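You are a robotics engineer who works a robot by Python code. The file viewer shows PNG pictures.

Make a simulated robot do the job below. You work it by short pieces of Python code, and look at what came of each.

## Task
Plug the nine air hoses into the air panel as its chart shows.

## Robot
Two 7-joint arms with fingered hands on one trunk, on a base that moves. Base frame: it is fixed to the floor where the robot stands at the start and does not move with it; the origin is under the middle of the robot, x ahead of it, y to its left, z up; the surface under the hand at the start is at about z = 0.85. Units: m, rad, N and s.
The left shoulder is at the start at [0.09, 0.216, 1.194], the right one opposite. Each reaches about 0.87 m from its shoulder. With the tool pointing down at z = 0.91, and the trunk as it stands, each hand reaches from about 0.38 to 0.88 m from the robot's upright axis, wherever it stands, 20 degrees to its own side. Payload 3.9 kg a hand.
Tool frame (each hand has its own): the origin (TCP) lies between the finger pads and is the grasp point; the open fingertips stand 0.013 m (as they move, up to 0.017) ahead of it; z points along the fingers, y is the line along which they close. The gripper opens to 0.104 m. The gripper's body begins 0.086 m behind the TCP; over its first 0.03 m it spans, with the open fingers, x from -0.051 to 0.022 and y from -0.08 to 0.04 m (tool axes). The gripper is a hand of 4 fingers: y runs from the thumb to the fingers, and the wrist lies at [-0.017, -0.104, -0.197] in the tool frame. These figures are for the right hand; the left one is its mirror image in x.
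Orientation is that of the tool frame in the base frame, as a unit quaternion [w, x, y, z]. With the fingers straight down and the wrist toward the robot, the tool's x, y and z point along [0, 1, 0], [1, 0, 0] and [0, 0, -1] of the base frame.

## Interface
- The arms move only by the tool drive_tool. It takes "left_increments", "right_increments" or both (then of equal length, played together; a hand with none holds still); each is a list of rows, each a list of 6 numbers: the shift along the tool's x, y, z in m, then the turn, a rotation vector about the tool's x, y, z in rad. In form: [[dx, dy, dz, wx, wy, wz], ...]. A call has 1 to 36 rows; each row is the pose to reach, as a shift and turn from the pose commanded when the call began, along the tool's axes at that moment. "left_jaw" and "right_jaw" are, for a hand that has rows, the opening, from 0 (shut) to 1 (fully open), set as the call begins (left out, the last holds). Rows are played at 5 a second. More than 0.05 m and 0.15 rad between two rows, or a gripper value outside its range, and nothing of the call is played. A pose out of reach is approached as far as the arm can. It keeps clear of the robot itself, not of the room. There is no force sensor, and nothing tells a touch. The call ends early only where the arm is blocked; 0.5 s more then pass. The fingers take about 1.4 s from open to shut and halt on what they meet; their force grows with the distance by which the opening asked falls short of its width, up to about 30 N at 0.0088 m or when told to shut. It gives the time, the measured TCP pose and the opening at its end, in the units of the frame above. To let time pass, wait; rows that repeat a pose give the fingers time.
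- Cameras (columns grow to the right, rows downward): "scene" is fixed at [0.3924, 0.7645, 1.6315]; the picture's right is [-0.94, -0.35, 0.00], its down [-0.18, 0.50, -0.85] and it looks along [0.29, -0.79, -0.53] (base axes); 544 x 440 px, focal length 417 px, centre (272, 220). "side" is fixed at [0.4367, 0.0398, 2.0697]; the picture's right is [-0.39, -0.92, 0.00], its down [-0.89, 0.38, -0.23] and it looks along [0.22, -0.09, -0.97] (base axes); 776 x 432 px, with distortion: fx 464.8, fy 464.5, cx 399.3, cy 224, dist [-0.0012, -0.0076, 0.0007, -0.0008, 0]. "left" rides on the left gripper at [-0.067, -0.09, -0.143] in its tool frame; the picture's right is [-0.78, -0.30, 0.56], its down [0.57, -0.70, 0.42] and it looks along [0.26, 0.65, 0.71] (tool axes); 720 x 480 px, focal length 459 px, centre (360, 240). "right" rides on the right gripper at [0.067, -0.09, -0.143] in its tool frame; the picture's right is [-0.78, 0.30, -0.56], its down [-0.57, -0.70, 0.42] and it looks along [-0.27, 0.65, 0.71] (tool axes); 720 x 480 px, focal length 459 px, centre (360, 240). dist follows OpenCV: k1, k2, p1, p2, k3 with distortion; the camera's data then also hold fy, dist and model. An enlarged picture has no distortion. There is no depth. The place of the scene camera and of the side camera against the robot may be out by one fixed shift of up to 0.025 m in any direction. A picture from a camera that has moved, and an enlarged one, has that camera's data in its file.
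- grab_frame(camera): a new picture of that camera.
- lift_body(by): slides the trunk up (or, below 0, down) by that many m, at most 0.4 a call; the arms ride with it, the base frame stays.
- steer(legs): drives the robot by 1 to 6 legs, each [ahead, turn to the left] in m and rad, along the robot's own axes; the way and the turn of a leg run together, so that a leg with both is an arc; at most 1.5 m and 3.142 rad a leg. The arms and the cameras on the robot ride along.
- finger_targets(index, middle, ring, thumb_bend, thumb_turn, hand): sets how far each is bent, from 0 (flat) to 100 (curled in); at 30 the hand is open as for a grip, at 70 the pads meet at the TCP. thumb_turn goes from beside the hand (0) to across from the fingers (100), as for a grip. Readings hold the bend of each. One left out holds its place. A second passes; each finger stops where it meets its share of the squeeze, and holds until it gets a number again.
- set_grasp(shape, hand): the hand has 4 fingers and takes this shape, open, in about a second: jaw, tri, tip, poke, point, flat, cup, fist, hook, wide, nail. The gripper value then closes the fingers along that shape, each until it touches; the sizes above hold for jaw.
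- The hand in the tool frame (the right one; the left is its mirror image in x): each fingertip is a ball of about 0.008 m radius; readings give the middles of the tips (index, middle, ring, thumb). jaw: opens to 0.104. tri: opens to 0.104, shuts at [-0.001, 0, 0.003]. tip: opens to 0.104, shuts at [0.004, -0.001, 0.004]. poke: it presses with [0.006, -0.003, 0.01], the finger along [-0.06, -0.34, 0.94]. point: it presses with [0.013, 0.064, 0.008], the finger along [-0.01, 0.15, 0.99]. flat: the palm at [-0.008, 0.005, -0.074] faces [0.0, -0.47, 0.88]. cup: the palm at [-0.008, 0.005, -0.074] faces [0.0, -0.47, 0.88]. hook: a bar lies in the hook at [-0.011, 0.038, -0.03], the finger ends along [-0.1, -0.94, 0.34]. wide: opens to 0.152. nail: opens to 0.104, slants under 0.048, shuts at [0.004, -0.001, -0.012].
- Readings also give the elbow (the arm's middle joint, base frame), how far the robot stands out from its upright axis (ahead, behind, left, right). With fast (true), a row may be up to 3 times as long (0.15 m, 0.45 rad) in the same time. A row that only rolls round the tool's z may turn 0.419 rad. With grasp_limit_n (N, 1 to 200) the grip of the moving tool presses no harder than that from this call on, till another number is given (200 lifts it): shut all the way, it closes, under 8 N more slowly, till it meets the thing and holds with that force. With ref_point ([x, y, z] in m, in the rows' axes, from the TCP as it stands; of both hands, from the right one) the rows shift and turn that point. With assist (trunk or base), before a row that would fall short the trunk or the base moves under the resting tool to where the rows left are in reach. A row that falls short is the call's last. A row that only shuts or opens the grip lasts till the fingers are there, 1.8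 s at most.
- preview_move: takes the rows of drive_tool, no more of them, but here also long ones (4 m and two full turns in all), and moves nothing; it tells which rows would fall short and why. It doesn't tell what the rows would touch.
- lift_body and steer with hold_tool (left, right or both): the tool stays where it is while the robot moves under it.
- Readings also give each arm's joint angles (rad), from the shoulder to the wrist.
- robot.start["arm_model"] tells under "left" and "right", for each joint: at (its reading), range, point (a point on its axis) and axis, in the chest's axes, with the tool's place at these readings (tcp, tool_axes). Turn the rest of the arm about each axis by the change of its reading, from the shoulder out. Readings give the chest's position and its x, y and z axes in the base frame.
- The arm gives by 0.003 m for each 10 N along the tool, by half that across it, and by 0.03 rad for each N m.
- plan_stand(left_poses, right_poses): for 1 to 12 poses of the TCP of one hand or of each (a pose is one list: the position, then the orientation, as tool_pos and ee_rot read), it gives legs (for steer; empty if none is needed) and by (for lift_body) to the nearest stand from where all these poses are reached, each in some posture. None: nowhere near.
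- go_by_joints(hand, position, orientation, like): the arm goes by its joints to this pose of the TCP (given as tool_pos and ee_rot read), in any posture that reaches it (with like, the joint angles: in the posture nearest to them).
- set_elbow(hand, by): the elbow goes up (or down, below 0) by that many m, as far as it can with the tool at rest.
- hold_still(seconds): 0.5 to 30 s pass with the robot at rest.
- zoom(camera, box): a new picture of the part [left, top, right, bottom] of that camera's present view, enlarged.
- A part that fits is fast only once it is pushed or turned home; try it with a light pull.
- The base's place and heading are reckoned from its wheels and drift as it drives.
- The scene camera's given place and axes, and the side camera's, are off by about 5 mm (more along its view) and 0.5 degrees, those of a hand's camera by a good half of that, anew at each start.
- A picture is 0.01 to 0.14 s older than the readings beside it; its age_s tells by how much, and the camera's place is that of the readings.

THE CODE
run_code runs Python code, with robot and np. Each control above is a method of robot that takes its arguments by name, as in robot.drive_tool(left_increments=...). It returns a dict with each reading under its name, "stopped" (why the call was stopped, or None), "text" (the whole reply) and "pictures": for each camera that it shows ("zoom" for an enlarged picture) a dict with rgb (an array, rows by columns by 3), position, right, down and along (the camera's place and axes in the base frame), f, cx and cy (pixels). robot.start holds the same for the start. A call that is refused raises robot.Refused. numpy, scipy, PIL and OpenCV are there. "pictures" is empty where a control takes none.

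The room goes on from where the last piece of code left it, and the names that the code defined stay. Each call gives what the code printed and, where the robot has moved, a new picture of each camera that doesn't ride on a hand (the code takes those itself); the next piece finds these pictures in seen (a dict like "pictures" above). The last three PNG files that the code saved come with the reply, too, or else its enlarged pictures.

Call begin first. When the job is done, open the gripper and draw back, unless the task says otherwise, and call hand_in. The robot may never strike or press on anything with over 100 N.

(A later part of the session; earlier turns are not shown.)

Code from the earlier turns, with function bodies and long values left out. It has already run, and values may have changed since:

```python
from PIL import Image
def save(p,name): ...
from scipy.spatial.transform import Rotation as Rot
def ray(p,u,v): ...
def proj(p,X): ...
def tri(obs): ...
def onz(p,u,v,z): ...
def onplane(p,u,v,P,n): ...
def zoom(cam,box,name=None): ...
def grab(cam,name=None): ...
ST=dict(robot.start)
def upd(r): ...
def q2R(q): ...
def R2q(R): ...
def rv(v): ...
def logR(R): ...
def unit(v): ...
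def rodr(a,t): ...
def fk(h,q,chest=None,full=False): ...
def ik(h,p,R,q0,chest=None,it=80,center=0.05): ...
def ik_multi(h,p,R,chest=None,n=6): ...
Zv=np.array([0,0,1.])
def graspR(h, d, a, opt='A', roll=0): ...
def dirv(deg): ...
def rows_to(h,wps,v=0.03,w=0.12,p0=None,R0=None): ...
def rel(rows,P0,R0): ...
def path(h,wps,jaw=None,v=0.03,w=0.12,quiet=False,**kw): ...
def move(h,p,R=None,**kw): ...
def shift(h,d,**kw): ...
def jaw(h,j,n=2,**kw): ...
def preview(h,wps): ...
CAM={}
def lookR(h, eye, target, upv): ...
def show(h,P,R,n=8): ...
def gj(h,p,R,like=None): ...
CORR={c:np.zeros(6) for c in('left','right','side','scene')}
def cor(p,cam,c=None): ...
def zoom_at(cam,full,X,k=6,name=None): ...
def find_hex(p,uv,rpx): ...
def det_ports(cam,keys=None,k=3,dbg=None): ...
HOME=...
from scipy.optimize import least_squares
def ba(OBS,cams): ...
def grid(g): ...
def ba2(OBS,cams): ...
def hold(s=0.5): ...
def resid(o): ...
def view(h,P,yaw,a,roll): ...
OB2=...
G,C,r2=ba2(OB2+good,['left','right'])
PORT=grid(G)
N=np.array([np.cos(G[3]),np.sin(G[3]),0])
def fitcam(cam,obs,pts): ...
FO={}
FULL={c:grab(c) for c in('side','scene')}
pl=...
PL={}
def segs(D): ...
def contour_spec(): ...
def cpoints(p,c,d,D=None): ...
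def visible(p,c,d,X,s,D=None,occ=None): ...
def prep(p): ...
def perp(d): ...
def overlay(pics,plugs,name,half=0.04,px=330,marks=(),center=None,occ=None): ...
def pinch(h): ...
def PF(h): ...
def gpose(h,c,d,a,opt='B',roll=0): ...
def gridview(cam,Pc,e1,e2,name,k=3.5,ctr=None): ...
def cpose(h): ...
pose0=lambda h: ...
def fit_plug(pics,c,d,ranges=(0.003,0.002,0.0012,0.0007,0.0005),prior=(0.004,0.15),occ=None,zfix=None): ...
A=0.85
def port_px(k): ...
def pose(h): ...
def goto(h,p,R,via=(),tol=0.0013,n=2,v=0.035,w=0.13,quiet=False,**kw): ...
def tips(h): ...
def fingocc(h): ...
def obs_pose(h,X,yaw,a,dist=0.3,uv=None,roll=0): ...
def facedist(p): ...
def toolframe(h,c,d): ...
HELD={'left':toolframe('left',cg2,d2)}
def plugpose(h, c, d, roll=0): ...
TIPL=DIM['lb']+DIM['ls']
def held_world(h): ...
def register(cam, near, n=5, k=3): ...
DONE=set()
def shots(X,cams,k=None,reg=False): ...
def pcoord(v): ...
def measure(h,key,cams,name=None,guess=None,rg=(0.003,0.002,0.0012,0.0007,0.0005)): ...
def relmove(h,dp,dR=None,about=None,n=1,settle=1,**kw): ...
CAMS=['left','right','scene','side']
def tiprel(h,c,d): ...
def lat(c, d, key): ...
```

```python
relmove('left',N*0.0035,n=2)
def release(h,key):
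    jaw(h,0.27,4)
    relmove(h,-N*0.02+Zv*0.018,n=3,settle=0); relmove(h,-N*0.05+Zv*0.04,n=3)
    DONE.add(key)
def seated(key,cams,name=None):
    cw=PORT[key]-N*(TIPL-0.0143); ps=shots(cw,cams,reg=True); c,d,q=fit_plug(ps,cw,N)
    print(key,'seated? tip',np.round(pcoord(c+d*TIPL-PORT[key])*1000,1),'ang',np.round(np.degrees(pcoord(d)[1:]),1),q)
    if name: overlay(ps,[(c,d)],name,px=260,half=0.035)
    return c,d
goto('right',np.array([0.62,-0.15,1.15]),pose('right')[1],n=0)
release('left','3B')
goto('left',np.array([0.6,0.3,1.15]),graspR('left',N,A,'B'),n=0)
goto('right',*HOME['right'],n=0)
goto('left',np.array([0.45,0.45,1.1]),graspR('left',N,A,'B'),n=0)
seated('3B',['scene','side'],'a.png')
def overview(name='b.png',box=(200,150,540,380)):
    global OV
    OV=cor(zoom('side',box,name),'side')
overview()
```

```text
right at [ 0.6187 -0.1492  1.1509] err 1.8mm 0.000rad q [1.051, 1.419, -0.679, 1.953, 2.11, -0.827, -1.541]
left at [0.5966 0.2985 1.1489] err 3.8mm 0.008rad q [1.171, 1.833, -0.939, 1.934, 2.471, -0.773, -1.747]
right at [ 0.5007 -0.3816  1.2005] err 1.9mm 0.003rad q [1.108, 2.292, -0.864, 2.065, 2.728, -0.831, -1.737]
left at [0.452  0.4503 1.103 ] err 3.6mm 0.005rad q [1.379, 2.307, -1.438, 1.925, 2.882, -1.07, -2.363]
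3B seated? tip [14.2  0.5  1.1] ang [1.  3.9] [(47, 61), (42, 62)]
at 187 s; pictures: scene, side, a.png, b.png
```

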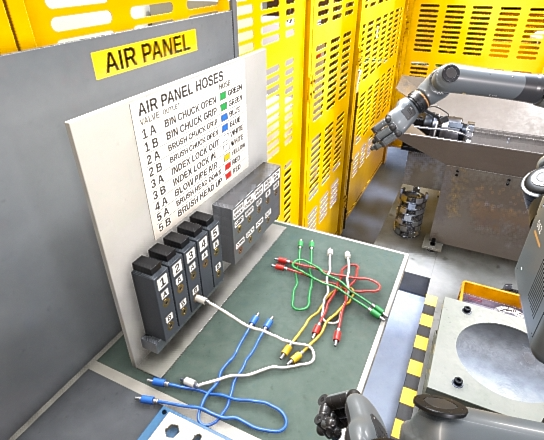

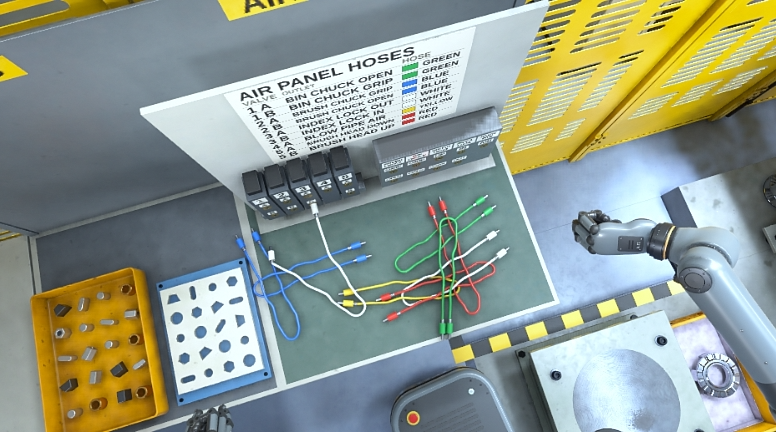

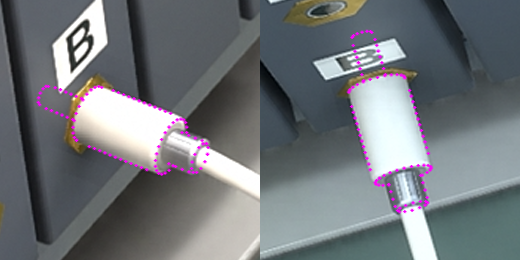

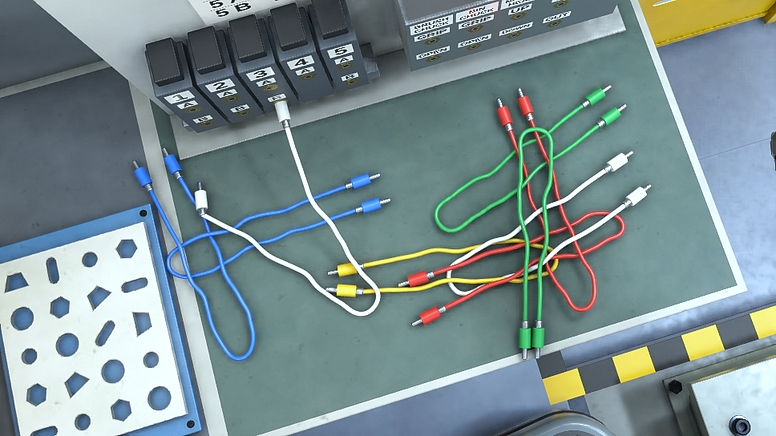

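```python
for uv in [(745,290),(630,0),(262,436),(150,110)]: print(uv,onz(OV,*uv,0.852))
for h in('left','right'):
    s=''
    for k in PORT:
        p,R=gpose(h,PORT[k]-N*0.01,N,A)
        q,e,mg=ik(h,p,R,[1.1,0.8,-1.0,1.3,1.6,-0.5,-1.3],[0,0,1.17]); s+=f"{k}:{mg:.2f} " if e<0.001 else f"{k}:-{e*1000:.0f}mm "
    print(h,s)
def locate(uvc,uvt,name=None,z=0.8605,cams=('side','scene')):
    c=onz(OV,*uvc,z); d=unit(onz(OV,*uvt,z)-c); ps=shots(c,cams); best=None
    for dz in(0,0.004):
        c1,d1,q=fit_plug(ps[:1],onz(OV,*uvc,z+dz),d,zfix=z+dz)
        c1,d1,q=fit_plug(ps,c1,d1); sc=sum(a for a,b in q)
        if best is None or sc>best[0]: best=(sc,c1,d1,q)
    _,c,d,q=best; print('plug',c,'yaw %.0f pitch %.0f'%(np.degrees(np.arctan2(d[1],d[0])),np.degrees(np.arcsin(d[2]))),q)
    if name: overlay(ps,[(c,d)],name,px=240)
    return c,d
def reach(c,d,a=None):
    for h in('left','right'):
        p,R=gpose(h,c,unit([d[0],d[1],0]),a or A); o=ik_multi(h,p,R,[0,0,1.17],n=5); print('  ',h,[(round(m,2),np.round(q,1)) for m,q in o[:2]])
B2a=locate((361,182),(379,176),'a.png'); reach(*B2a)
B2b=locate((371,205),(389,200),'b.png'); reach(*B2b)
```

```text
(745, 290) [ 0.3509 -0.3728  0.852 ]
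(630, 0) [ 0.8018 -0.4151  0.852 ]
(262, 436) [0.4337 0.313  0.852 ]
(150, 110) [0.9247 0.3053 0.852 ]
left 1A:0.90 1B:0.80 2A:0.96 2B:0.89 3A:0.96 3B:0.89 4A:0.95 5A:0.92 5B:0.86 BRC_GRIP:0.77 BRC_OPEN:0.72 BIN_GRIP:0.65 BIN_OPEN:0.59 UP:0.48 DOWN:0.39 IN:-9mm OUT:-18mm AIR:-45mm 
right 1A:-26mm 1B:-33mm 2A:0.39 2B:-4mm 3A:0.61 3B:0.53 4A:0.76 5A:0.89 5B:0.82 BRC_GRIP:1.05 BRC_OPEN:1.11 BIN_GRIP:1.00 BIN_OPEN:1.06 UP:0.99 DOWN:1.05 IN:1.03 OUT:1.09 AIR:1.11 
plug [0.7026 0.0604 0.859 ] yaw -94 pitch 3 [(38, 57), (51, 59)]
   left []
   right []
plug [0.6645 0.0602 0.8589] yaw -96 pitch 3 [(42, 61), (52, 60)]
   left []
   right []
at 187 s; pictures: a.png, b.png
```

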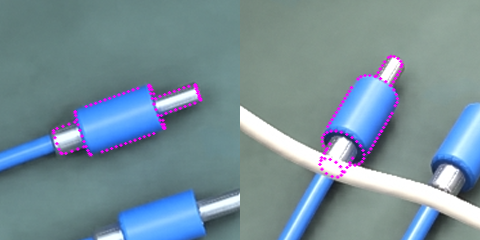

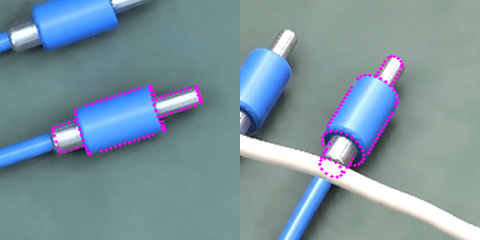

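```python
def best_ik(h,p,R,cz,seeds):
    out=[]
    for s in seeds:
        q,e,mg=ik(h,p,R,s,[0,0,cz],it=50)
        if e<0.001: out.append((round(mg,2),np.round(q,1)))
    return max(out,key=lambda a:a[0]) if out else None
SEEDS=[[1.1,0.8,-1.0,1.3,1.6,-0.5,-1.3],[1.5,0.5,-1.3,1.3,1.0,-1.5,0.3],[1.0,0.2,-0.5,1.0,0.3,-1.5,1.3]]
for c,d in(B2a,B2b):
  for cz in(1.1,1.17,1.27):
    for a in(0.0,0.3,0.6,0.85):
        print(cz,a,best_ik('right',*gpose('right',c,unit([d[0],d[1],0]),a),cz,SEEDS))
Image.new('RGB',(8,8)).save('a.png')
```

```text
1.1 0.0 (np.float64(0.57), array([ 1.3,  0.3, -1.2,  1.2,  0.6, -1.4,  1.5]))
1.1 0.3 (np.float64(0.45), array([ 1.4,  0. , -1.3,  0.8,  0.6, -1.5,  1.4]))
1.1 0.6 None
1.1 0.85 None
1.17 0.0 (np.float64(0.57), array([ 1.2,  0.2, -1.2,  1. ,  0.5, -1.3,  1.5]))
1.17 0.3 (np.float64(0.32), array([ 1.3, -0.1, -1.4,  0.6,  0.6, -1.4,  1.4]))
1.17 0.6 None
1.17 0.85 None
1.27 0.0 (np.float64(0.38), array([ 1.1, -0. , -1.3,  0.7,  0.4, -1.1,  1.6]))
1.27 0.3 None
1.27 0.6 None
1.27 0.85 None
1.1 0.0 (np.float64(0.46), array([ 1.3,  0.3, -1.3,  1.4,  0.6, -1.5,  1.7]))
1.1 0.3 (np.float64(0.34), array([ 1.4,  0.2, -1.4,  1.1,  0.7, -1.7,  1.5]))
1.1 0.6 (np.float64(0.26), array([ 1.5, -0.1, -1.5,  0.7,  0.6, -1.7,  1.3]))
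1.1 0.85 None
1.17 0.0 (np.float64(0.53), array([ 1.1,  0.2, -1.2,  1.2,  0.4, -1.5,  1.6]))
1.17 0.3 (np.float64(0.42), array([ 1.3,  0. , -1.4,  0.9,  0.5, -1.6,  1.5]))
1.17 0.6 None
1.17 0.85 None
1.27 0.0 (np.float64(0.47), array([ 1. ,  0.1, -1.2,  1. ,  0.2, -1.3,  1.6]))
1.27 0.3 (np.float64(0.21), array([ 1.2, -0.2, -1.5,  0.5,  0.5, -1.3,  1.5]))
1.27 0.6 None
1.27 0.85 None
at 187 s; pictures: a.png
```

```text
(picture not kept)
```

```python
SG={'left':1,'right':-1}
ZP=0.860
def flat(d): return unit([d[0],d[1],0])
def check(h,wps):
    t=preview(h,wps); ok=t.startswith('every row')
    if not ok: print('PREVIEW',t[:350])
    return ok
def hover(h,c,d,a=A,back=0.003,hz=0.04,high=1.08,opening=0.27,roll=0.07,via=()):
    dh=flat(d); p,R=gpose(h,c-dh*back,dh,a,'B',SG[h]*roll)
    p1=p.copy(); p1[2]=high; p1-=N*max(0,0.09-facedist(p1))
    wps=list(via)+[(p1,R),(p+Zv*hz,R)]
    if not check(h,wps+[(p,R)]): return None
    jaw(h,opening,1,grasp_limit_n=10)
    if not goto(h,*wps[-1],via=wps[:-1],quiet=True): return None
    return refine(h,c,d)
def refine(h,c,d,name='a.png'):
    ps=shots(c,[h]); c1,d1,q=fit_plug(ps,c,d,ranges=(0.004,0.003,0.002,0.0012,0.0007,0.0005),prior=(0.003,0.12),zfix=c[2],occ=fingocc(h))
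    print('own cam: shift',np.round((c1-c)*1000,1),'dyaw %.1f'%np.degrees(np.cross(flat(d),flat(d1))[2]),q)
    overlay(ps,[(c1,d1)],name,px=300,half=0.045)
    return c1,d1
def descend(h,c,d,a=A,back=0.003,dz=-0.0015,roll=0.07,name='b.png'):
    dh=flat(d); p,R=gpose(h,c-dh*back,dh,a,'B',SG[h]*roll)
    goto(h,p+Zv*0.014,R,v=0.012,quiet=True,n=1)
    goto(h,p+Zv*dz,R,v=0.005,n=0,quiet=True)
    ps=shots(c,[h,'scene']); c1,d1,q=fit_plug(ps[:1],c,d,prior=(0.002,0.1),occ=fingocc(h)); print(np.round((c1-c)*1000,1),q); tiprel(h,c1,d1)
    tp=tips(h); overlay(ps,[(c1,d1)],name,px=300,marks=[tp[0],tp[3]])
    return c1,d1
c,d=B2a; c[2]=ZP
r=hover('right',c,d,a=0.1,via=[(np.array([0.55,-0.15,1.12]),graspR('right',dirv(-50),0.5,'B'))]); print(ST['right_joint angles'])
```

```text
own cam: shift [-2.7 -2.3 -0.8] dyaw -0.8 [(35, 44)]
[1.377, 0.134, -1.368, 0.925, 0.745, -1.388, 1.485]
at 198 s; pictures: scene, side, a.png
```

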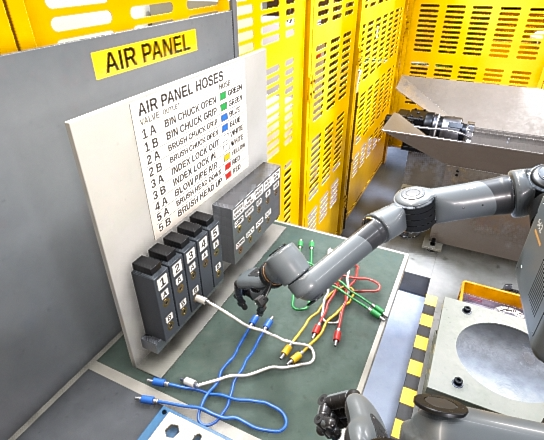

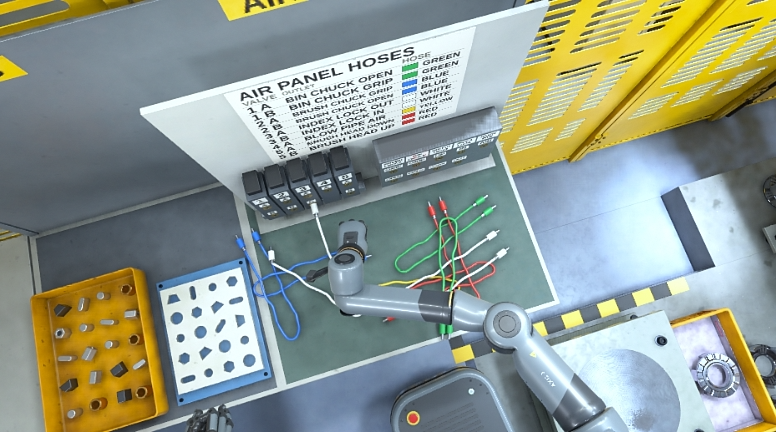

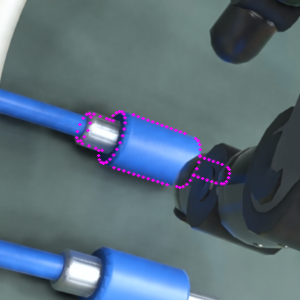

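```python
jaw('right',0.24,2)
cm=(c+r[0])/2; cm[2]=ZP
c1,d1=descend('right',cm,r[1],a=0.1,back=0.0,roll=0.0); print(tips('right')[[0,3]])
```

```text
right at [0.7002 0.0568 0.8652] err 3.6mm 0.002rad q [1.319, 0.131, -1.447, 0.937, 0.667, -1.33, 1.597]
[-1.3 -1.6 -3.3] [(40, 43)]
index [-3.4 22.7  5.9] thumb [ -4.6 -20.9   5. ] middle [ 9.1 -8.7 53.3]
[[0.723  0.0588 0.8623]
 [0.6798 0.0648 0.8614]]
at 202 s; pictures: scene, side, b.png
```

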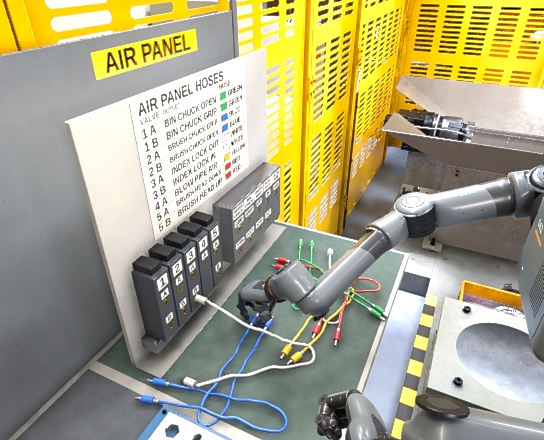

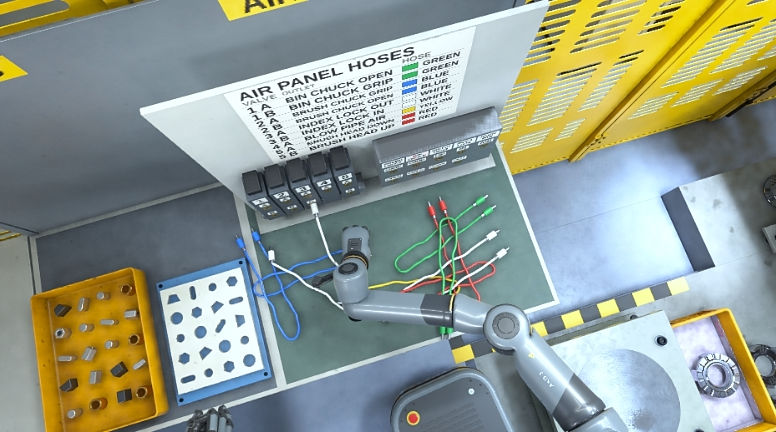

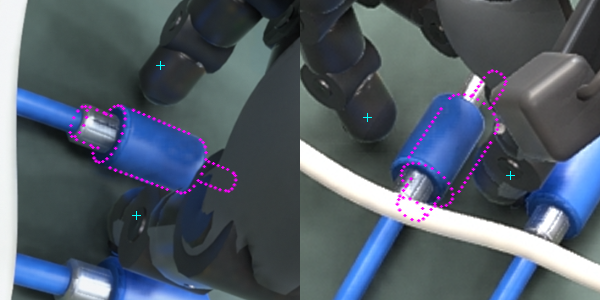

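```python
relmove('right',Zv*0.0025+np.array([0.001,0,0]),n=1)
jaw('right',0.0,6,grasp_limit_n=8); print(ST['right_fingertips'],ST['right_gripper_width'])
def inhand(h,c,d,cams=None,name='a.png'):
    ps=shots(c,cams or [h,'scene','side']); c1,d1,q=fit_plug(ps[:1],c,d,ranges=(0.004,0.003,0.002,0.0012,0.0007,0.0005),prior=(0.004,0.15),occ=fingocc(h)); print('own',np.round((c1-c)*1000,1),np.round(d1,2),q); tiprel(h,c1,d1)
    tp=tips(h); overlay(ps,[(c1,d1)],name,px=280,marks=[tp[0],tp[3]]); return c1,d1
HELD['right']=toolframe('right',c,d)
relmove('right',Zv*0.015,n=3)
c1,d1=inhand('right',*held_world('right'))
p,R=gpose('right',np.array([0.70,-0.04,ZP+0.018]),dirv(-25),0.1)
goto('right',p,R,v=0.015,w=0.1,n=0)
c1,d1=inhand('right',*held_world('right'),name='b.png')
```

```text
[[0.0077, 0.0111, 0.004], [-0.0113, -0.0027, -0.0566], [-0.0295, -0.0056, -0.065], [-0.0011, -0.0143, 0.0031]] 0.0085
own [-2.7  6.1  7.9] [ 0.03 -0.98 -0.19] [(18, 25)]
index [ 8.9 12.9 -5.2] thumb [  7.6 -13.9  -5.8] middle [ 2.9 -8.8 57.5]
right at [ 0.7032 -0.0399  0.8816] err 2.0mm 0.008rad q [1.304, 0.756, -1.464, 1.407, 1.333, -0.572, 0.147]
own [ 7.1 -0.5 -9.1] [ 0.87 -0.49  0.12] [(28, 38)]
index [-6.1  7.4  9.6] thumb [ -3.3 -19.3  10.5] middle [ 12.3 -12.3  72. ]
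at 209 s; pictures: scene, side, a.png, b.png
```

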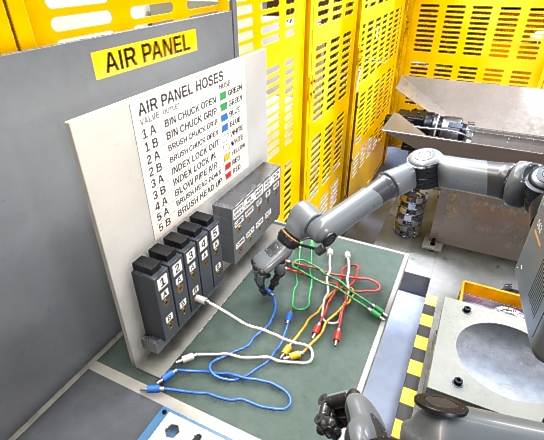

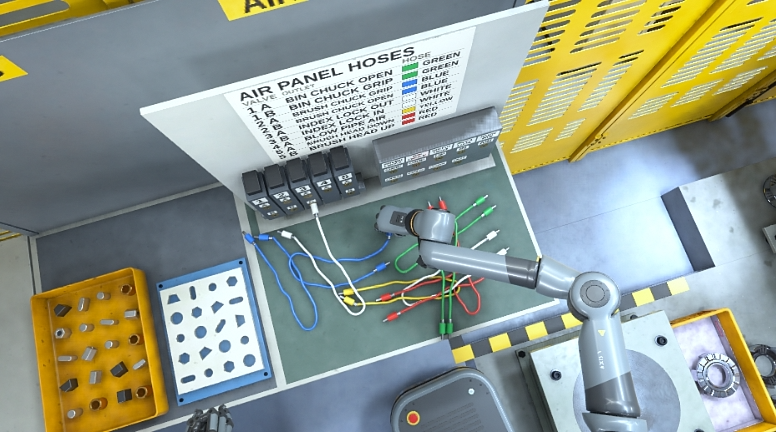

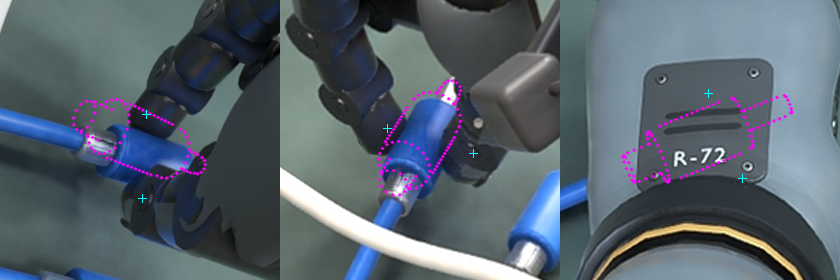

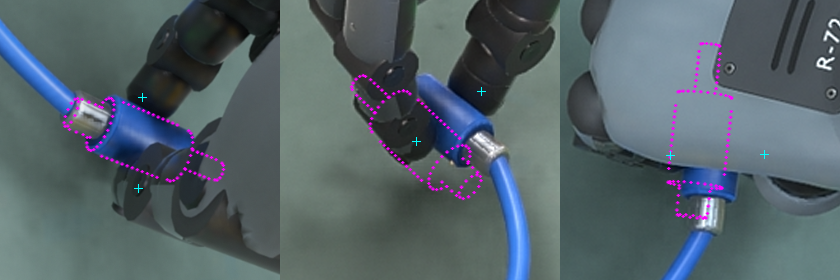

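```python
p,R=pose('right'); goto('right',np.r_[p[:2],0.8655],R,v=0.006,n=0)
jaw('right',0.3,4); relmove('right',Zv*0.15,n=5)
OB3=[]
def view2(h,P,R):
    if not check(h,[(np.array(P),R)]): return []
    goto(h,np.array(P),R,n=0,quiet=True,v=0.04,w=0.14); hold(0.5)
    o=det_ports(h,[k for k in PORT if k not in DONE],k=2.5)
    if o:
        r=resid(o); med=np.median(r,0); o=[x for x,e in zip(o,r) if np.linalg.norm(e-med)<1.5]; print(h,len(r),len(o),med)
    return o
def camview(h,X,az,el,dist,spin,uv=None):
    # camera looks at X from azimuth az / elevation el; spin turns the picture
    uv=uv or ((200,260) if h=='right' else (520,260))
    dw=np.cos(np.radians(el))*dirv(az)-np.sin(np.radians(el))*Zv
    dc=unit([(uv[0]-360)/458.7,(uv[1]-240)/458.7,1]); e1=unit(np.array([1,0,0])-dc*dc[0]); Mc=np.column_stack([dc,e1,np.cross(dc,e1)])
    r=rodr(dw,np.radians(spin))@unit(np.cross(dw,Zv)); Mw=np.column_stack([dw,r,np.cross(dw,r)])
    R=Rot.from_matrix(Mw@Mc.T@CAM[h][1].T).as_matrix(); return np.array(X)-dw*dist-R@CAM[h][0],R
cands={}
for h,X in(('right',(PORT['UP']+PORT['BIN_OPEN'])/2),('left',(PORT['3A']+PORT['4A'])/2-Zv*0.03)):
    cands[h]=[]
    for az in(-35,-6,25):
        for spin in(-130,-90,-45,0,45):
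            p,R=camview(h,X,az,30,0.3,spin*-SG[h])
            o=best_ik(h,p,R,1.17,SEEDS)
            if o and o[0]>0.25 and facedist(p)>0.08 and p[2]>1.0: cands[h].append((az,spin,p,R)); print(h,az,spin,np.round(p,2),round(facedist(p),2),o)
Image.new('RGB',(8,8)).save('a.png')
```

```text
right at [ 0.7032 -0.0409  0.8653] err 1.0mm 0.002rad q [1.293, 0.738, -1.491, 1.382, 1.326, -0.541, 0.148]
right -35 -90 [ 0.71 -0.16  1.1 ] 0.09 (np.float64(0.45), array([ 1.4,  0.8, -1.3,  1.7,  0.5, -1.6,  0.7]))
right -35 -45 [ 0.67 -0.17  1.07] 0.12 (np.float64(0.42), array([ 0.7,  0.1, -0.4,  1.7, -0.6, -1.6,  0.7]))
right -35 0 [ 0.66 -0.16  1.03] 0.14 (np.float64(0.42), array([ 0.5,  0. , -0.4,  1.7, -0.8, -1.6,  1.6]))
right -6 -130 [ 0.71 -0.16  1.11] 0.08 (np.float64(0.66), array([ 1.1,  0.9, -1. ,  1.8,  0.6, -1.2, -0.4]))
right -6 -90 [ 0.71 -0.2   1.1 ] 0.08 (np.float64(0.62), array([ 0.9,  1. , -0.7,  1.9,  0.5, -1.1,  0.1]))
right -6 -45 [ 0.68 -0.23  1.07] 0.1 (np.float64(0.55), array([ 0.6,  0.8, -0.4,  2. ,  0.2, -1.2,  0.7]))
right -6 0 [ 0.66 -0.23  1.03] 0.13 (np.float64(0.51), array([ 0.3,  0.4, -0.2,  2. , -0.2, -1.2,  1.2]))
left -35 0 [0.75 0.21 1.03] 0.08 (np.float64(0.99), array([ 0.7,  0.7, -0.3,  1.5,  1.1, -0.8,  0.4]))
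left -35 45 [0.72 0.19 1.  ] 0.12 (np.float64(0.8), array([ 0.5,  0.6, -0.2,  1.7,  0.8, -0.9,  1.2]))
left -6 -130 [0.74 0.09 1.11] 0.08 (np.float64(0.8), array([ 1.2,  0.8, -1. ,  1.7,  0.7, -1.1, -0.6]))
left -6 -90 [0.74 0.13 1.11] 0.08 (np.float64(0.78), array([ 1. ,  0.9, -0.8,  1.7,  0.6, -1. , -0. ]))
left -6 -45 [0.73 0.17 1.08] 0.1 (np.float64(0.71), array([ 0.8,  0.8, -0.6,  1.8,  0.4, -1. ,  0.6]))
left -6 0 [0.7  0.17 1.03] 0.13 (np.float64(0.65), array([ 0.5,  0.4, -0.3,  1.9,  0. , -1.1,  1.2]))
left -6 45 [0.68 0.13 1.  ] 0.14 (np.float64(0.63), array([ 0.4,  0.2, -0.4,  1.9, -0.2, -1.2,  1.9]))
left 25 -90 [0.74 0.08 1.11] 0.09 (np.float64(0.57), array([ 1.5,  0.7, -1.3,  1.5,  0.5, -1.4,  0.6]))
left 25 -45 [0.7  0.11 1.08] 0.12 (np.float64(0.48), array([ 0.8,  0.2, -0.5,  1.6, -0.4, -1.5,  0.8]))
left 25 0 [0.68 0.09 1.03] 0.14 (np.float64(0.46), array([ 0.6,  0.1, -0.5,  1.6, -0.7, -1.5,  1.6]))
left 25 45 [0.68 0.05 1.  ] 0.13 (np.float64(0.28), array([ 0.6, -0.1, -0.5,  1.4, -0.8, -1.6,  2.4]))
at 214 s; pictures: scene, side, a.png
```

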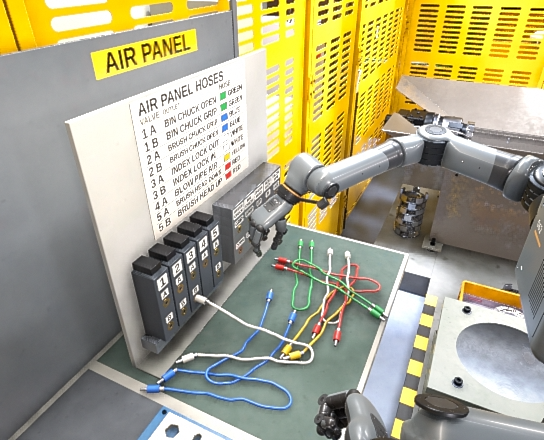

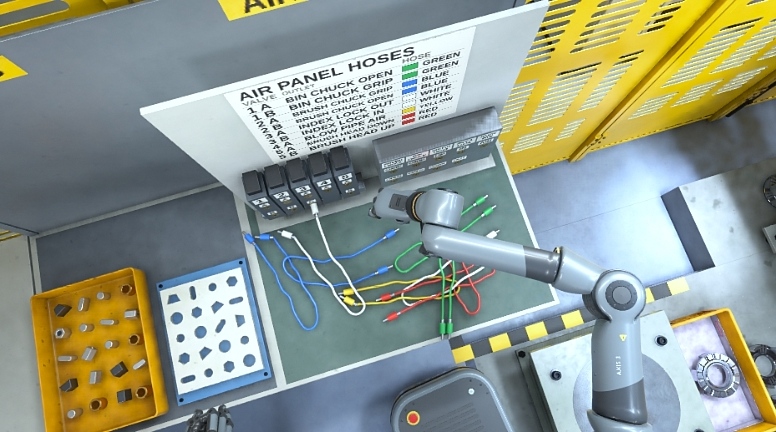

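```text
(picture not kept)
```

```python
Xr=(PORT['UP']+PORT['BIN_OPEN'])/2; Xl=(PORT['3A']+PORT['4A'])/2-Zv*0.03
relmove('right',-N*0.04+Zv*0.05,n=2)
for az,spin in[(-6,-130),(-35,-90),(-6,-90),(-6,-45),(-6,0),(-25,-20),(10,0),(10,-45),(-6,-110)]:
    p,R=camview('right',Xr,az,30,0.33,spin*-SG['right'])
    if facedist(p)>0.07: OB3+=view2('right',p,R)
HOME={'left':(np.array([0.5,0.45,1.1]),graspR('left',dirv(20),0.8,'B')),'right':(np.array([0.5,-0.45,1.15]),graspR('right',dirv(-30),0.8,'B'))}
goto('right',*HOME['right'],n=0)
goto('left',np.array([0.6,0.3,1.15]),graspR('left',N,A,'B'),n=0)
for az,spin in[(-6,-130),(-6,-90),(25,-90),(-6,-45),(-6,0),(-25,20),(-30,0),(-6,-110)]:
    p,R=camview('left',Xl,az,30,0.33,spin*-SG['left'])
    if facedist(p)>0.07: OB3+=view2('left',p,R)
goto('left',*HOME['left'],n=0)
def ba3(OBS):
    cams=['left','right']; views={}
    for o in OBS: views.setdefault((o[0],tuple(np.round(o[2]['position'],3))),[]).append(o)
    vs=[v for v in views.values() if len(v)>=3]; nv=len(vs)
    def res(x):
        g=x[:9].copy(); g[4]=0.05; g[5]=0.058; g[7]=0.07; g[8]=0; P=grid(g); r=[]
        for i,v in enumerate(vs):
            cam=v[0][0]; j=cams.index(cam); nz=x[21+6*i:27+6*i]; q0=cor(v[0][2],cam,x[9+6*j:15+6*j]+nz)
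            X=np.array([P[o[1]] for o in v]); d=X-q0['position']; z=d@q0['along']
            xy=np.c_[d@q0['right'],d@q0['down']]/z[:,None]; ob=np.array([[(o[3]-o[2]['cx'])/o[2]['f'],(o[4]-o[2]['cy'])/o[2]['f']] for o in v])
            e=((xy-ob)*z[:,None]/0.0003).ravel(); r+=[np.sign(e)*np.sqrt(2*(np.sqrt(1+e**2)-1)),nz[:3]/0.0006,nz[3:]/0.0015]
        for j in(0,1): r+=[x[9+6*j:12+6*j]/0.004,x[12+6*j:15+6*j]/0.006]
        return np.concatenate(r)
    s=least_squares(res,np.r_[G,CORR['left'],CORR['right'],np.zeros(6*nv)],x_scale=0.001)
    J=s.jac; cov=np.linalg.pinv(J.T@J); g=s.x[:9].copy(); g[4]=0.05; g[5]=0.058; g[7]=0.07; g[8]=0
    print('views',nv,'sd',np.round(np.sqrt(np.diag(cov))[:21]*1000,1),'nuis',s.x[21:].reshape(-1,6).std(0),'cost',s.cost)
    return g,{'left':s.x[9:15],'right':s.x[15:21]}
G3,C3=ba3(OB2+OB3); print(G,G3); print(CORR,C3)
Image.new('RGB',(8,8)).save('a.png')
```

```text
right 12 12 [-2.0427 -0.706 ]
right 8 8 [-0.7857 -1.9553]
right 9 9 [ 0.5787 -0.0876]
right 8 8 [-0.7731 -2.7197]
right 8 8 [-0.1378 -2.1269]
right at [ 0.6342 -0.1821  1.0636] err 3.9mm 0.004rad q [1.157, 1.136, -1.279, 2.136, 0.253, -1.621, 2.002]
right 8 8 [-1.8979 -3.3862]
right at [ 0.6567 -0.265   1.0432] err 4.6mm 0.003rad q [0.819, 1.58, -1.11, 2.035, 0.145, -0.529, 2.138]
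right 8 8 [-0.2011 -3.0869]
right 9 9 [-0.7599 -2.1647]
right 9 9 [-0.6833 -1.1003]
right at [ 0.5005 -0.4485  1.15  ] err 1.6mm 0.005rad q [1.843, 2.356, -1.684, 2.29, 1.864, -0.689, -1.054]
left at [0.6009 0.3011 1.1538] err 4.1mm 0.008rad q [1.473, 1.827, -1.248, 1.916, 2.477, -0.782, -1.758]
left at [0.7129 0.0847 1.1221] err 6.5mm 0.007rad q [1.576, 1.045, -1.468, 1.868, 0.749, -0.874, -0.276]
left 12 12 [-0.0753  1.8242]
left at [0.7178 0.1391 1.1241] err 5.9mm 0.007rad q [1.374, 1.169, -1.281, 1.883, 0.635, -0.808, 0.321]
left 8 8 [ 0.2887 -1.4954]
left 8 8 [ 0.9775 -0.3738]
left 7 7 [-0.9712 -1.6603]
left 7 7 [ 2.1409 -2.2983]
left 7 7 [ 4.5689 -1.437 ]
left 6 6 [ 0.4565 -2.9365]
left 10 10 [-1.0655 -0.5942]
left at [0.4995 0.4488 1.0999] err 1.3mm 0.006rad q [1.749, 2.33, -1.719, 2.204, 2.204, -0.646, -1.518]
code44:29: RuntimeWarning: invalid value encountered in sqrt
  print('views',nv,'sd',np.round(np.sqrt(np.diag(cov))[:21]*1000,1),'nuis',s.x[21:].reshape(-1,6).std(0),'cost',s.cost)
views 33 sd [0.4 0.2 0.3 0.8 0.  nan 0.1 0.  0.  0.4 0.4 0.4 1.  0.8 0.6 0.4 0.4 0.4 1.1 0.8 0.6] nuis [0.0005 0.0004 0.0004 0.0008 0.0009 0.0006] cost 50.793146378900985
[ 0.8368  0.2186  0.9518 -0.1114  0.0502  0.0581  0.3158  0.0702  0.0001] [ 0.836   0.2183  0.9505 -0.1116  0.05    0.058   0.315   0.07    0.    ]
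{'left': array([-0.0032,  0.0011, -0.0023, -0.0006, -0.0009, -0.0025]), 'right': array([ 0.0032,  0.0039, -0.0074,  0.0013, -0.0037, -0.0046]), 'side': array([ 0.0012, -0.0074, -0.0221, -0.0028, -0.0064, -0.0001]), 'scene': array([-0.0049, -0.0162, -0.008 , -0.0005,  0.0056,  0.0101])} {'left': array([-0.0008,  0.0012, -0.001 ,  0.001 , -0.0021, -0.0035]), 'right': array([ 0.0005,  0.0024, -0.0062,  0.0009, -0.002 , -0.0058])}
at 262 s; pictures: scene, side, a.png
```

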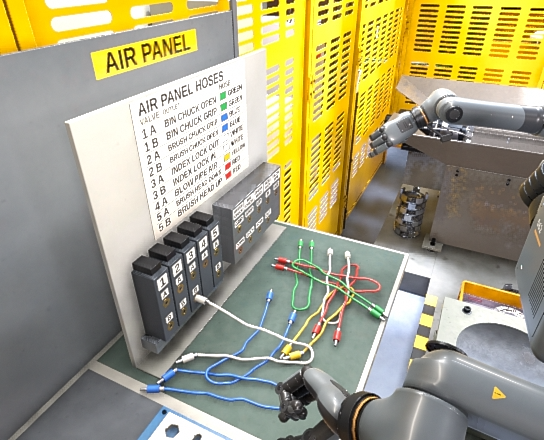

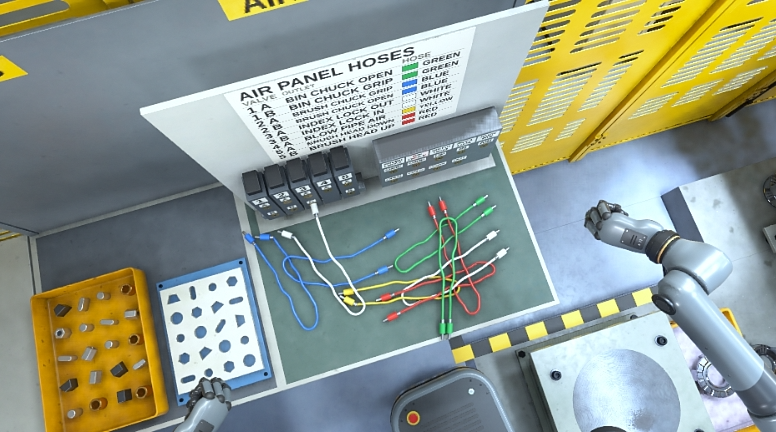

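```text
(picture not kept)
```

```python
oldP=dict(PORT); FOg={cam:[o for o,r in zip(FO[cam],resid(FO[cam])) if np.linalg.norm(r)<3] for cam in FO}
G=G3; CORR.update(C3); PORT=grid(G); N=np.array([np.cos(G[3]),np.sin(G[3]),0]); T=np.cross(Zv,N)
def fitfixed():
    def res(x):
        r=[]; sh=x[12:15]
        for j,cam in enumerate(('side','scene')):
            cc=x[6*j:6*j+6]
            for _,k,p,u,v,_ in FOg[cam]: r+=list((proj(cor(p,cam,cc),PORT[k])-[u,v])*np.linalg.norm(PORT[k]-p['position'])/p['f']/0.0002)
            M=np.column_stack([p['right'],p['down'],p['along']]); r+=list((cc[:3]-M.T@sh)/np.array([0.004,0.004,0.007]))+list(cc[3:]/0.007)
        return np.r_[r,sh/0.02]
    s=least_squares(res,np.r_[CORR['side'],CORR['scene'],0,0,0],x_scale=0.001); return s.x
x=fitfixed(); print(x); CORR['side']=x[:6]; CORR['scene']=x[6:12]
ZP=0.8585
overview('b.png')
for k,dg in(('W2a',-85),('W2b',-85),('G2a',-80),('R2a',-5),('R1b',85),('G1a',180),('B1a',5)):
    ps=shots(PL[k],['side','scene']); c,d,q=fit_plug(ps[:1],onz(cor(FULL['side'],'side'),*pl[k][0],ZP),dirv(dg),zfix=ZP); c,d,q=fit_plug(ps,c,d); print(k,c,d,q)
```

```text
[ 0.0002 -0.0066 -0.0184 -0.0031 -0.0058  0.0003 -0.0055 -0.0136 -0.0046  0.0002  0.0064  0.0105  0.0042 -0.0008  0.0152]
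W2a [ 0.5826 -0.2851  0.8593] [ 0.1937 -0.9779 -0.0789] [(43, 63), (28, 63)]
W2b [ 0.5277 -0.2881  0.8598] [ 0.2234 -0.9667 -0.1245] [(40, 58), (27, 63)]
G2a [ 0.6833 -0.2983  0.8579] [ 0.2212 -0.9747  0.0335] [(31, 53), (28, 64)]
R2a [ 0.7077 -0.1658  0.8591] [ 0.9986 -0.0465 -0.0254] [(47, 58), (36, 56)]
R1b [0.4904 0.043  0.8591] [-0.0591  0.9958 -0.07  ] [(33, 62), (60, 71)]
G1a [ 0.412  -0.0659  0.8594] [-0.9833 -0.0161 -0.1811] [(22, 32), (14, 23)]
B1a [0.8322 0.3433 0.8559] [ 0.9908 -0.1255  0.0497] [(14, 16), (15, 17)]
at 262 s; pictures: b.png
```

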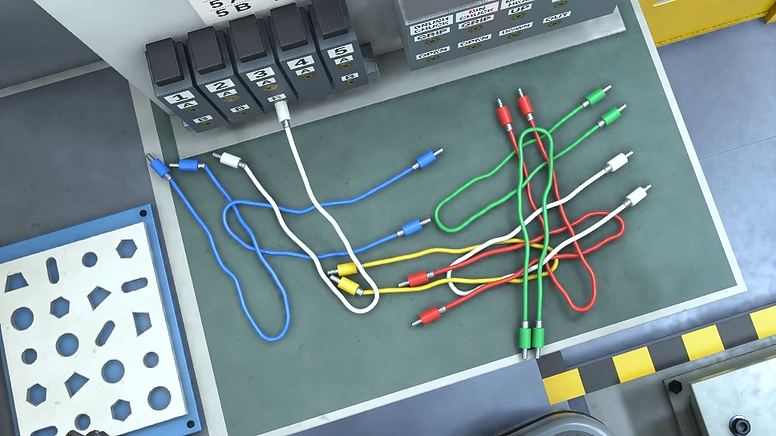

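```python
ZP=0.8588
def locate(uvc,uvt,name=None,z=None,cams=('side','scene')):
    z=z or ZP
    c=onz(OV,*uvc,z); d=unit(onz(OV,*uvt,z)-c); ps=shots(c,cams); best=None
    for dz in(0,0.004):
        c1,d1,q=fit_plug(ps[:1],onz(OV,*uvc,z+dz),d,zfix=z+dz)
        c1,d1,q=fit_plug(ps,c1,d1); sc=sum(a for a,b in q)
        if best is None or sc>best[0]: best=(sc,c1,d1,q)
    _,c,d,q=best; print('plug',c,'yaw %.0f pitch %.0f'%(np.degrees(np.arctan2(d[1],d[0])),np.degrees(np.arcsin(d[2]))),q)
    if name: overlay(ps,[(c,d)],name,px=200)
    return c,d
def reach(c,d,aa=(0.85,),hs=('left','right')):
    for h in hs:
        for a in aa: print('  ',h,a,best_ik(h,*gpose(h,c,flat(d),a),1.15,SEEDS))
B2a=locate((427,159),(442,151),'a.png'); reach(*B2a,(0.85,0.75),['right'])
B2b=locate((412,227),(430,220),'b.png'); reach(*B2b,(0.85,0.75),['right'])
```

```text
plug [ 0.6947 -0.0367  0.8577] yaw -80 pitch 3 [(56, 72), (55, 69)]
   right 0.85 (np.float64(0.44), array([ 1. ,  0. , -1.1,  0.9, -0.3, -1.6,  0.9]))
   right 0.75 (np.float64(0.45), array([ 1. ,  0.1, -1.1,  1. , -0.2, -1.6,  0.9]))
plug [0.6124 0.0198 0.858 ] yaw -89 pitch 3 [(47, 60), (53, 67)]
   right 0.85 (np.float64(0.17), array([ 0.9, -0.2, -0.9,  0.8, -0.6, -1.8,  0.9]))
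   right 0.75 (np.float64(0.21), array([ 0.9, -0.2, -0.9,  0.9, -0.5, -1.8,  0.9]))
at 262 s; pictures: a.png, b.png
```

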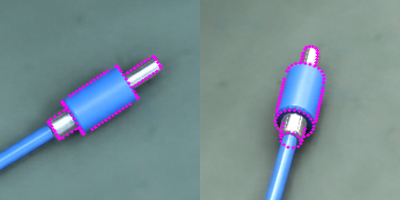

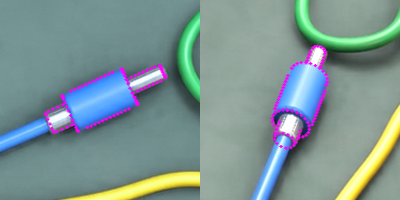

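```python
def refine(h,c,d,name='a.png'):
    ps=shots(c,[h]); c1,d1,q=fit_plug(ps,c,d,ranges=(0.004,0.003,0.002,0.0012,0.0007,0.0005),prior=(0.003,0.12),zfix=c[2],occ=fingocc(h))
    ry=unit(c1-ps[0]['position']); c1=c1-ry*((c1-c)@ry)*0.7   # little trust in the depth
    print('own cam: shift',np.round((c1-c)*1000,1),'dyaw %.1f'%np.degrees(np.cross(flat(d),flat(d1))[2]),q)
    if name: overlay(ps,[(c1,d1)],name,px=300,half=0.045)
    return c1,d1
def descend(h,c,d,a=A,back=0.003,dz=-0.0015,roll=0.07,name='b.png'):
    dh=flat(d); p,R=gpose(h,c-dh*back,dh,a,'B',SG[h]*roll)
    goto(h,p+Zv*0.014,R,v=0.012,quiet=True,n=2)
    goto(h,p+Zv*dz,R,v=0.005,n=0,quiet=True)
    tiprel(h,c,d); tp=tips(h); ps=shots(c,[h,'scene'])
    overlay(ps,[(c,d)],name,px=300,marks=[tp[0],tp[3]])
c,d=B2a; c[2]=ZP
r=hover('right',c,d,via=[(np.array([0.58,-0.2,1.12]),graspR('right',dirv(-55),0.8,'B'))]); print(ST['right_joint angles'])
if r:
    cm=(c+r[0])/2; descend('right',cm,d)
```

```text
own cam: shift [-1.1 -0.7 -1.4] dyaw -2.2 [(57, 62)]
[1.504, 0.192, -1.861, 1.08, 0.703, -1.532, 1.229]
right at [ 0.6945 -0.0341  0.865 ] err 3.4mm 0.008rad q [1.429, 0.117, -1.895, 0.953, 0.674, -1.484, 1.243]
index [-2.1 22.8  1.5] thumb [ -3.3 -20.6   2.3] middle [-27.8  -4.4  47.2]
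at 272 s; pictures: scene, side, a.png, b.png
```

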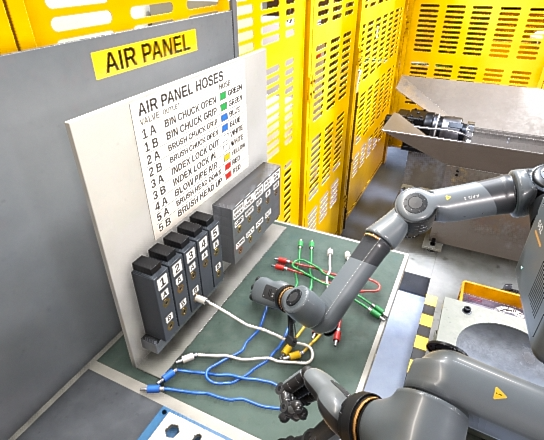

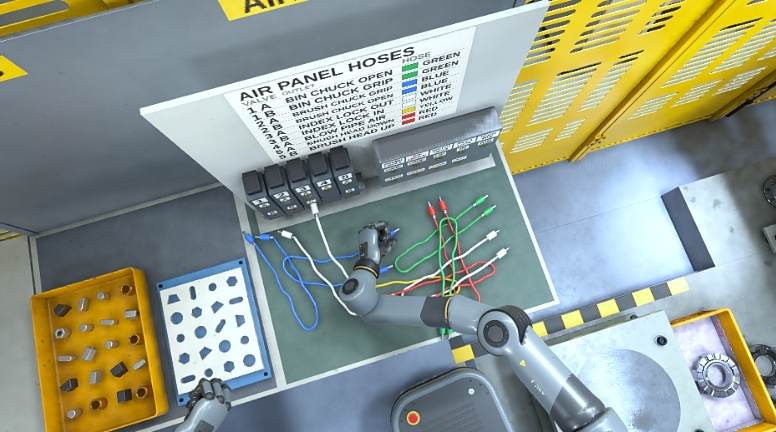

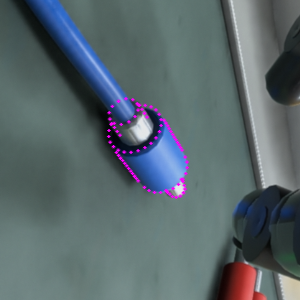

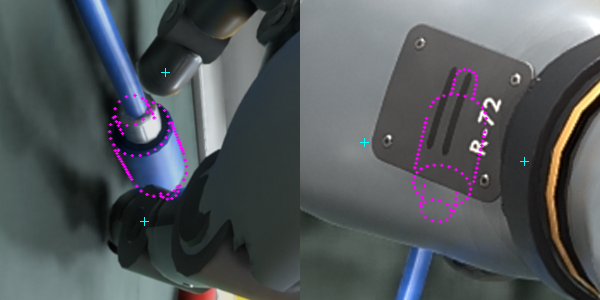

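```python
p,R=pose('right'); relmove('right',Zv*0.002,-flat(d)*0.05,about=cm,n=1); tiprel('right',cm,d)
jaw('right',0.0,6,grasp_limit_n=10); print(ST['right_fingertips'],ST['right_gripper_width']); tiprel('right',cm,d)
def set_held_from_tips(h,c,d):
    p,R=pose(h); tp=tips(h); m=(tp[0]+tp[3])/2; lf=unit(np.cross(Zv,d)); c=c+lf*((m-c)@lf); HELD[h]=(R.T@(c-p),R.T@d)
set_held_from_tips('right',cm,flat(d))
relmove('right',Zv*0.03,n=4)
def look_held(h,cams,name='a.png',reg=False):
    cw,dw=held_world(h); ps=shots(cw,cams,reg=reg); c,d,q=fit_plug(ps,cw,dw,occ=fingocc(h),prior=(0.002,0.12))
    print('held: shift',np.round((c-cw)*1000,1),'turn %.1f'%np.degrees(np.arccos(min(1,d@dw))),q,ST[h+'_gripper_width']); tiprel(h,c,d)
    tp=tips(h); overlay(ps,[(c,d)],name,px=260,marks=[tp[0],tp[3]]); return c,d
c1,d1=look_held('right',['right','side','scene'])
```

```text
index [-2.  23.2  1.3] thumb [ -4.  -20.9   2.5] middle [-27.6  -1.9  48.2]
[[0.0083, 0.0111, 0.005], [-0.01, -0.0039, -0.0489], [-0.0301, -0.0063, -0.0564], [-0.0019, -0.0139, 0.0023]] 0.0071
index [-2.3 15.8  1.2] thumb [ -1.1 -10.6   7.3] middle [-30.6  -1.1  50. ]
held: shift [-1.3 -0.1 -0.6] turn 1.9 [(42, 48), (23, 28), (6, 6)] 0.0055
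index [-1.9 12.3  1.4] thumb [ -2.5 -14.4   6.2] middle [-35.   -0.7  55.3]
at 276 s; pictures: scene, side, a.png
```

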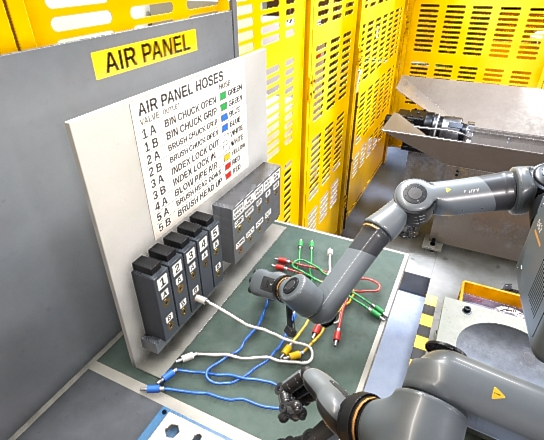

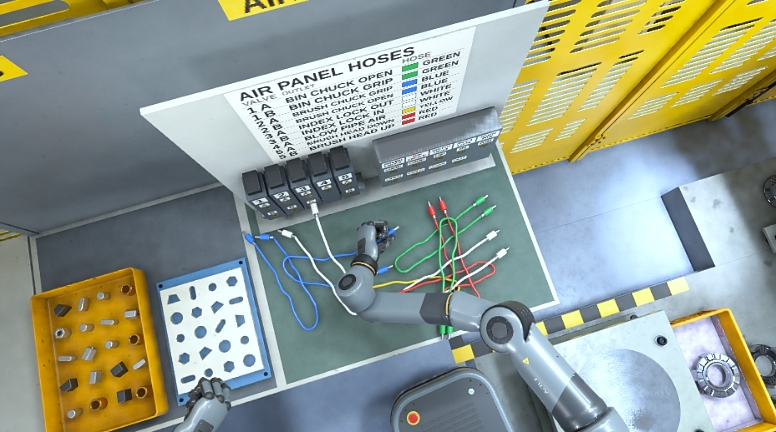

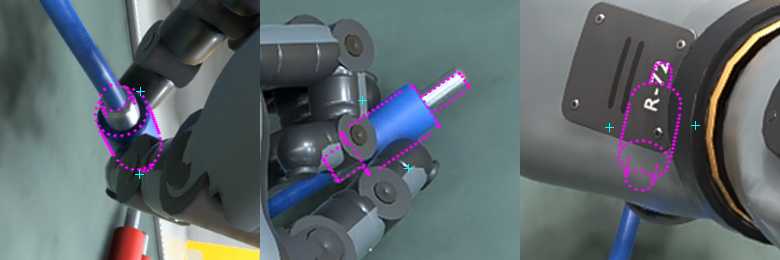

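```python
A=0.83; ROLL=-0.03
relmove('right',-Zv*0.03,n=4)
jaw('right',0.17,3); print(ST['right_fingertips'])
cw,dw=held_world('right'); cw[2]=ZP
ps=shots(cw,['right','side']); c,d,q=fit_plug(ps,cw,flat(dw),occ=fingocc('right'),prior=(0.002,0.12),zfix=ZP); print(c,d,q); tiprel('right',c,d)
p,R=gpose('right',c-flat(d)*0.003,flat(d),A,'B',-ROLL)
goto('right',p+Zv*0.004,R,n=1,v=0.005,w=0.05); tiprel('right',c,d)
for i in range(3):
    relmove('right',-Zv*0.002); tiprel('right',c,d)
ps=shots(c,['right','side']); tp=tips('right'); overlay(ps,[(c,d)],'a.png',px=300,marks=[tp[0],tp[3]],half=0.03)
```

```text
[[0.0084, 0.0123, 0.0041], [-0.0112, -0.0028, -0.0563], [-0.0303, -0.0036, -0.0643], [-0.0016, -0.0185, 0.0031]]
[ 0.6914 -0.0359  0.8573] [ 0.1455 -0.9893 -0.0117] [(28, 37), (26, 38)]
index [-2.6 14.8  1.5] thumb [ -0.5 -17.2   5.8] middle [-38.   -3.1  53.3]
right at [ 0.6906 -0.0344  0.8674] err 1.3mm 0.008rad q [1.415, 0.133, -1.897, 0.995, 0.613, -1.527, 1.37]
index [-1.7 15.4  6.3] thumb [ -1.7 -18.7   4. ] middle [-36.8 -10.7  54.3]
index [-1.7 15.2  6.1] thumb [ -1.8 -18.9   3.8] middle [-36.9 -10.9  54.1]
index [-2.4 15.3  4.1] thumb [ -1.8 -18.    2.5] middle [-37.6 -10.8  52.1]
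index [-3.1 15.7  4.7] thumb [ -2.5 -17.5   3. ] middle [-38.4 -10.4  52.6]
at 283 s; pictures: scene, side, a.png
```

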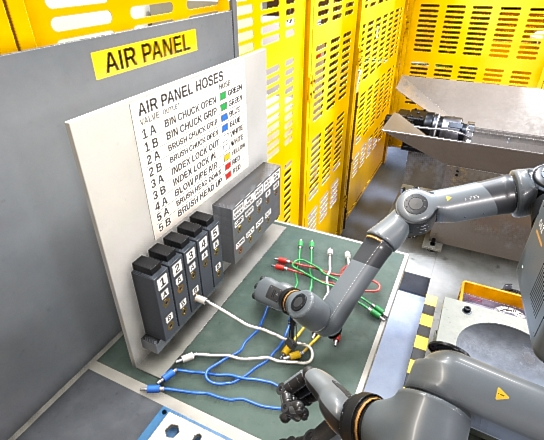

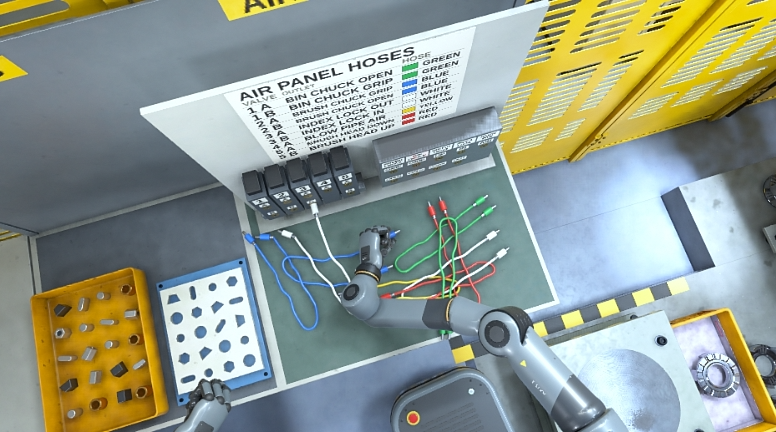

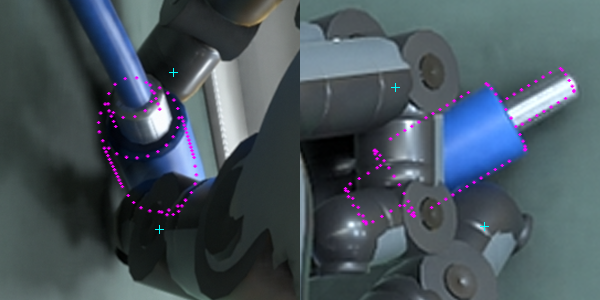

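```python
ROLL=0.0
relmove('right',Zv*0.0015,-flat(d)*0.03,about=tips('right')[3]); tiprel('right',c,d)
jaw('right',0.0,5,grasp_limit_n=8); print(ST['right_fingertips'],ST['right_gripper_width']); tiprel('right',c,d)
set_held_from_tips('right',c,flat(d))
relmove('right',Zv*0.03,n=4)
c1,d1=look_held('right',['right','side'])
hold(3)
c1,d1=look_held('right',['right','side'],'b.png')
```

```text
index [-3.2 15.2  5. ] thumb [ -3.6 -17.4   3.6] middle [-38.8  -9.6  53.4]
[[0.0085, 0.0103, 0.0048], [-0.0112, -0.0028, -0.0546], [-0.0298, -0.0071, -0.0624], [-0.0021, -0.0151, 0.0029]] 0.0086
index [-4.9 13.5  0.7] thumb [ -3.2 -14.    3. ] middle [-38.6  -8.3  50.4]
held: shift [ 0.1  2.8 -0. ] turn 1.9 [(36, 44), (14, 24)] 0.0096
index [-1.6 13.3  2.1] thumb [ -2.  -14.8   1.4] middle [-35.6  -6.9  50.9]
held: shift [0.3 2.  0.2] turn 3.7 [(41, 48), (22, 33)] 0.0095
index [-2.6 13.   1.1] thumb [ -1.6 -14.7   2.7] middle [-34.8  -6.1  50.2]
at 290 s; pictures: scene, side, a.png, b.png
```

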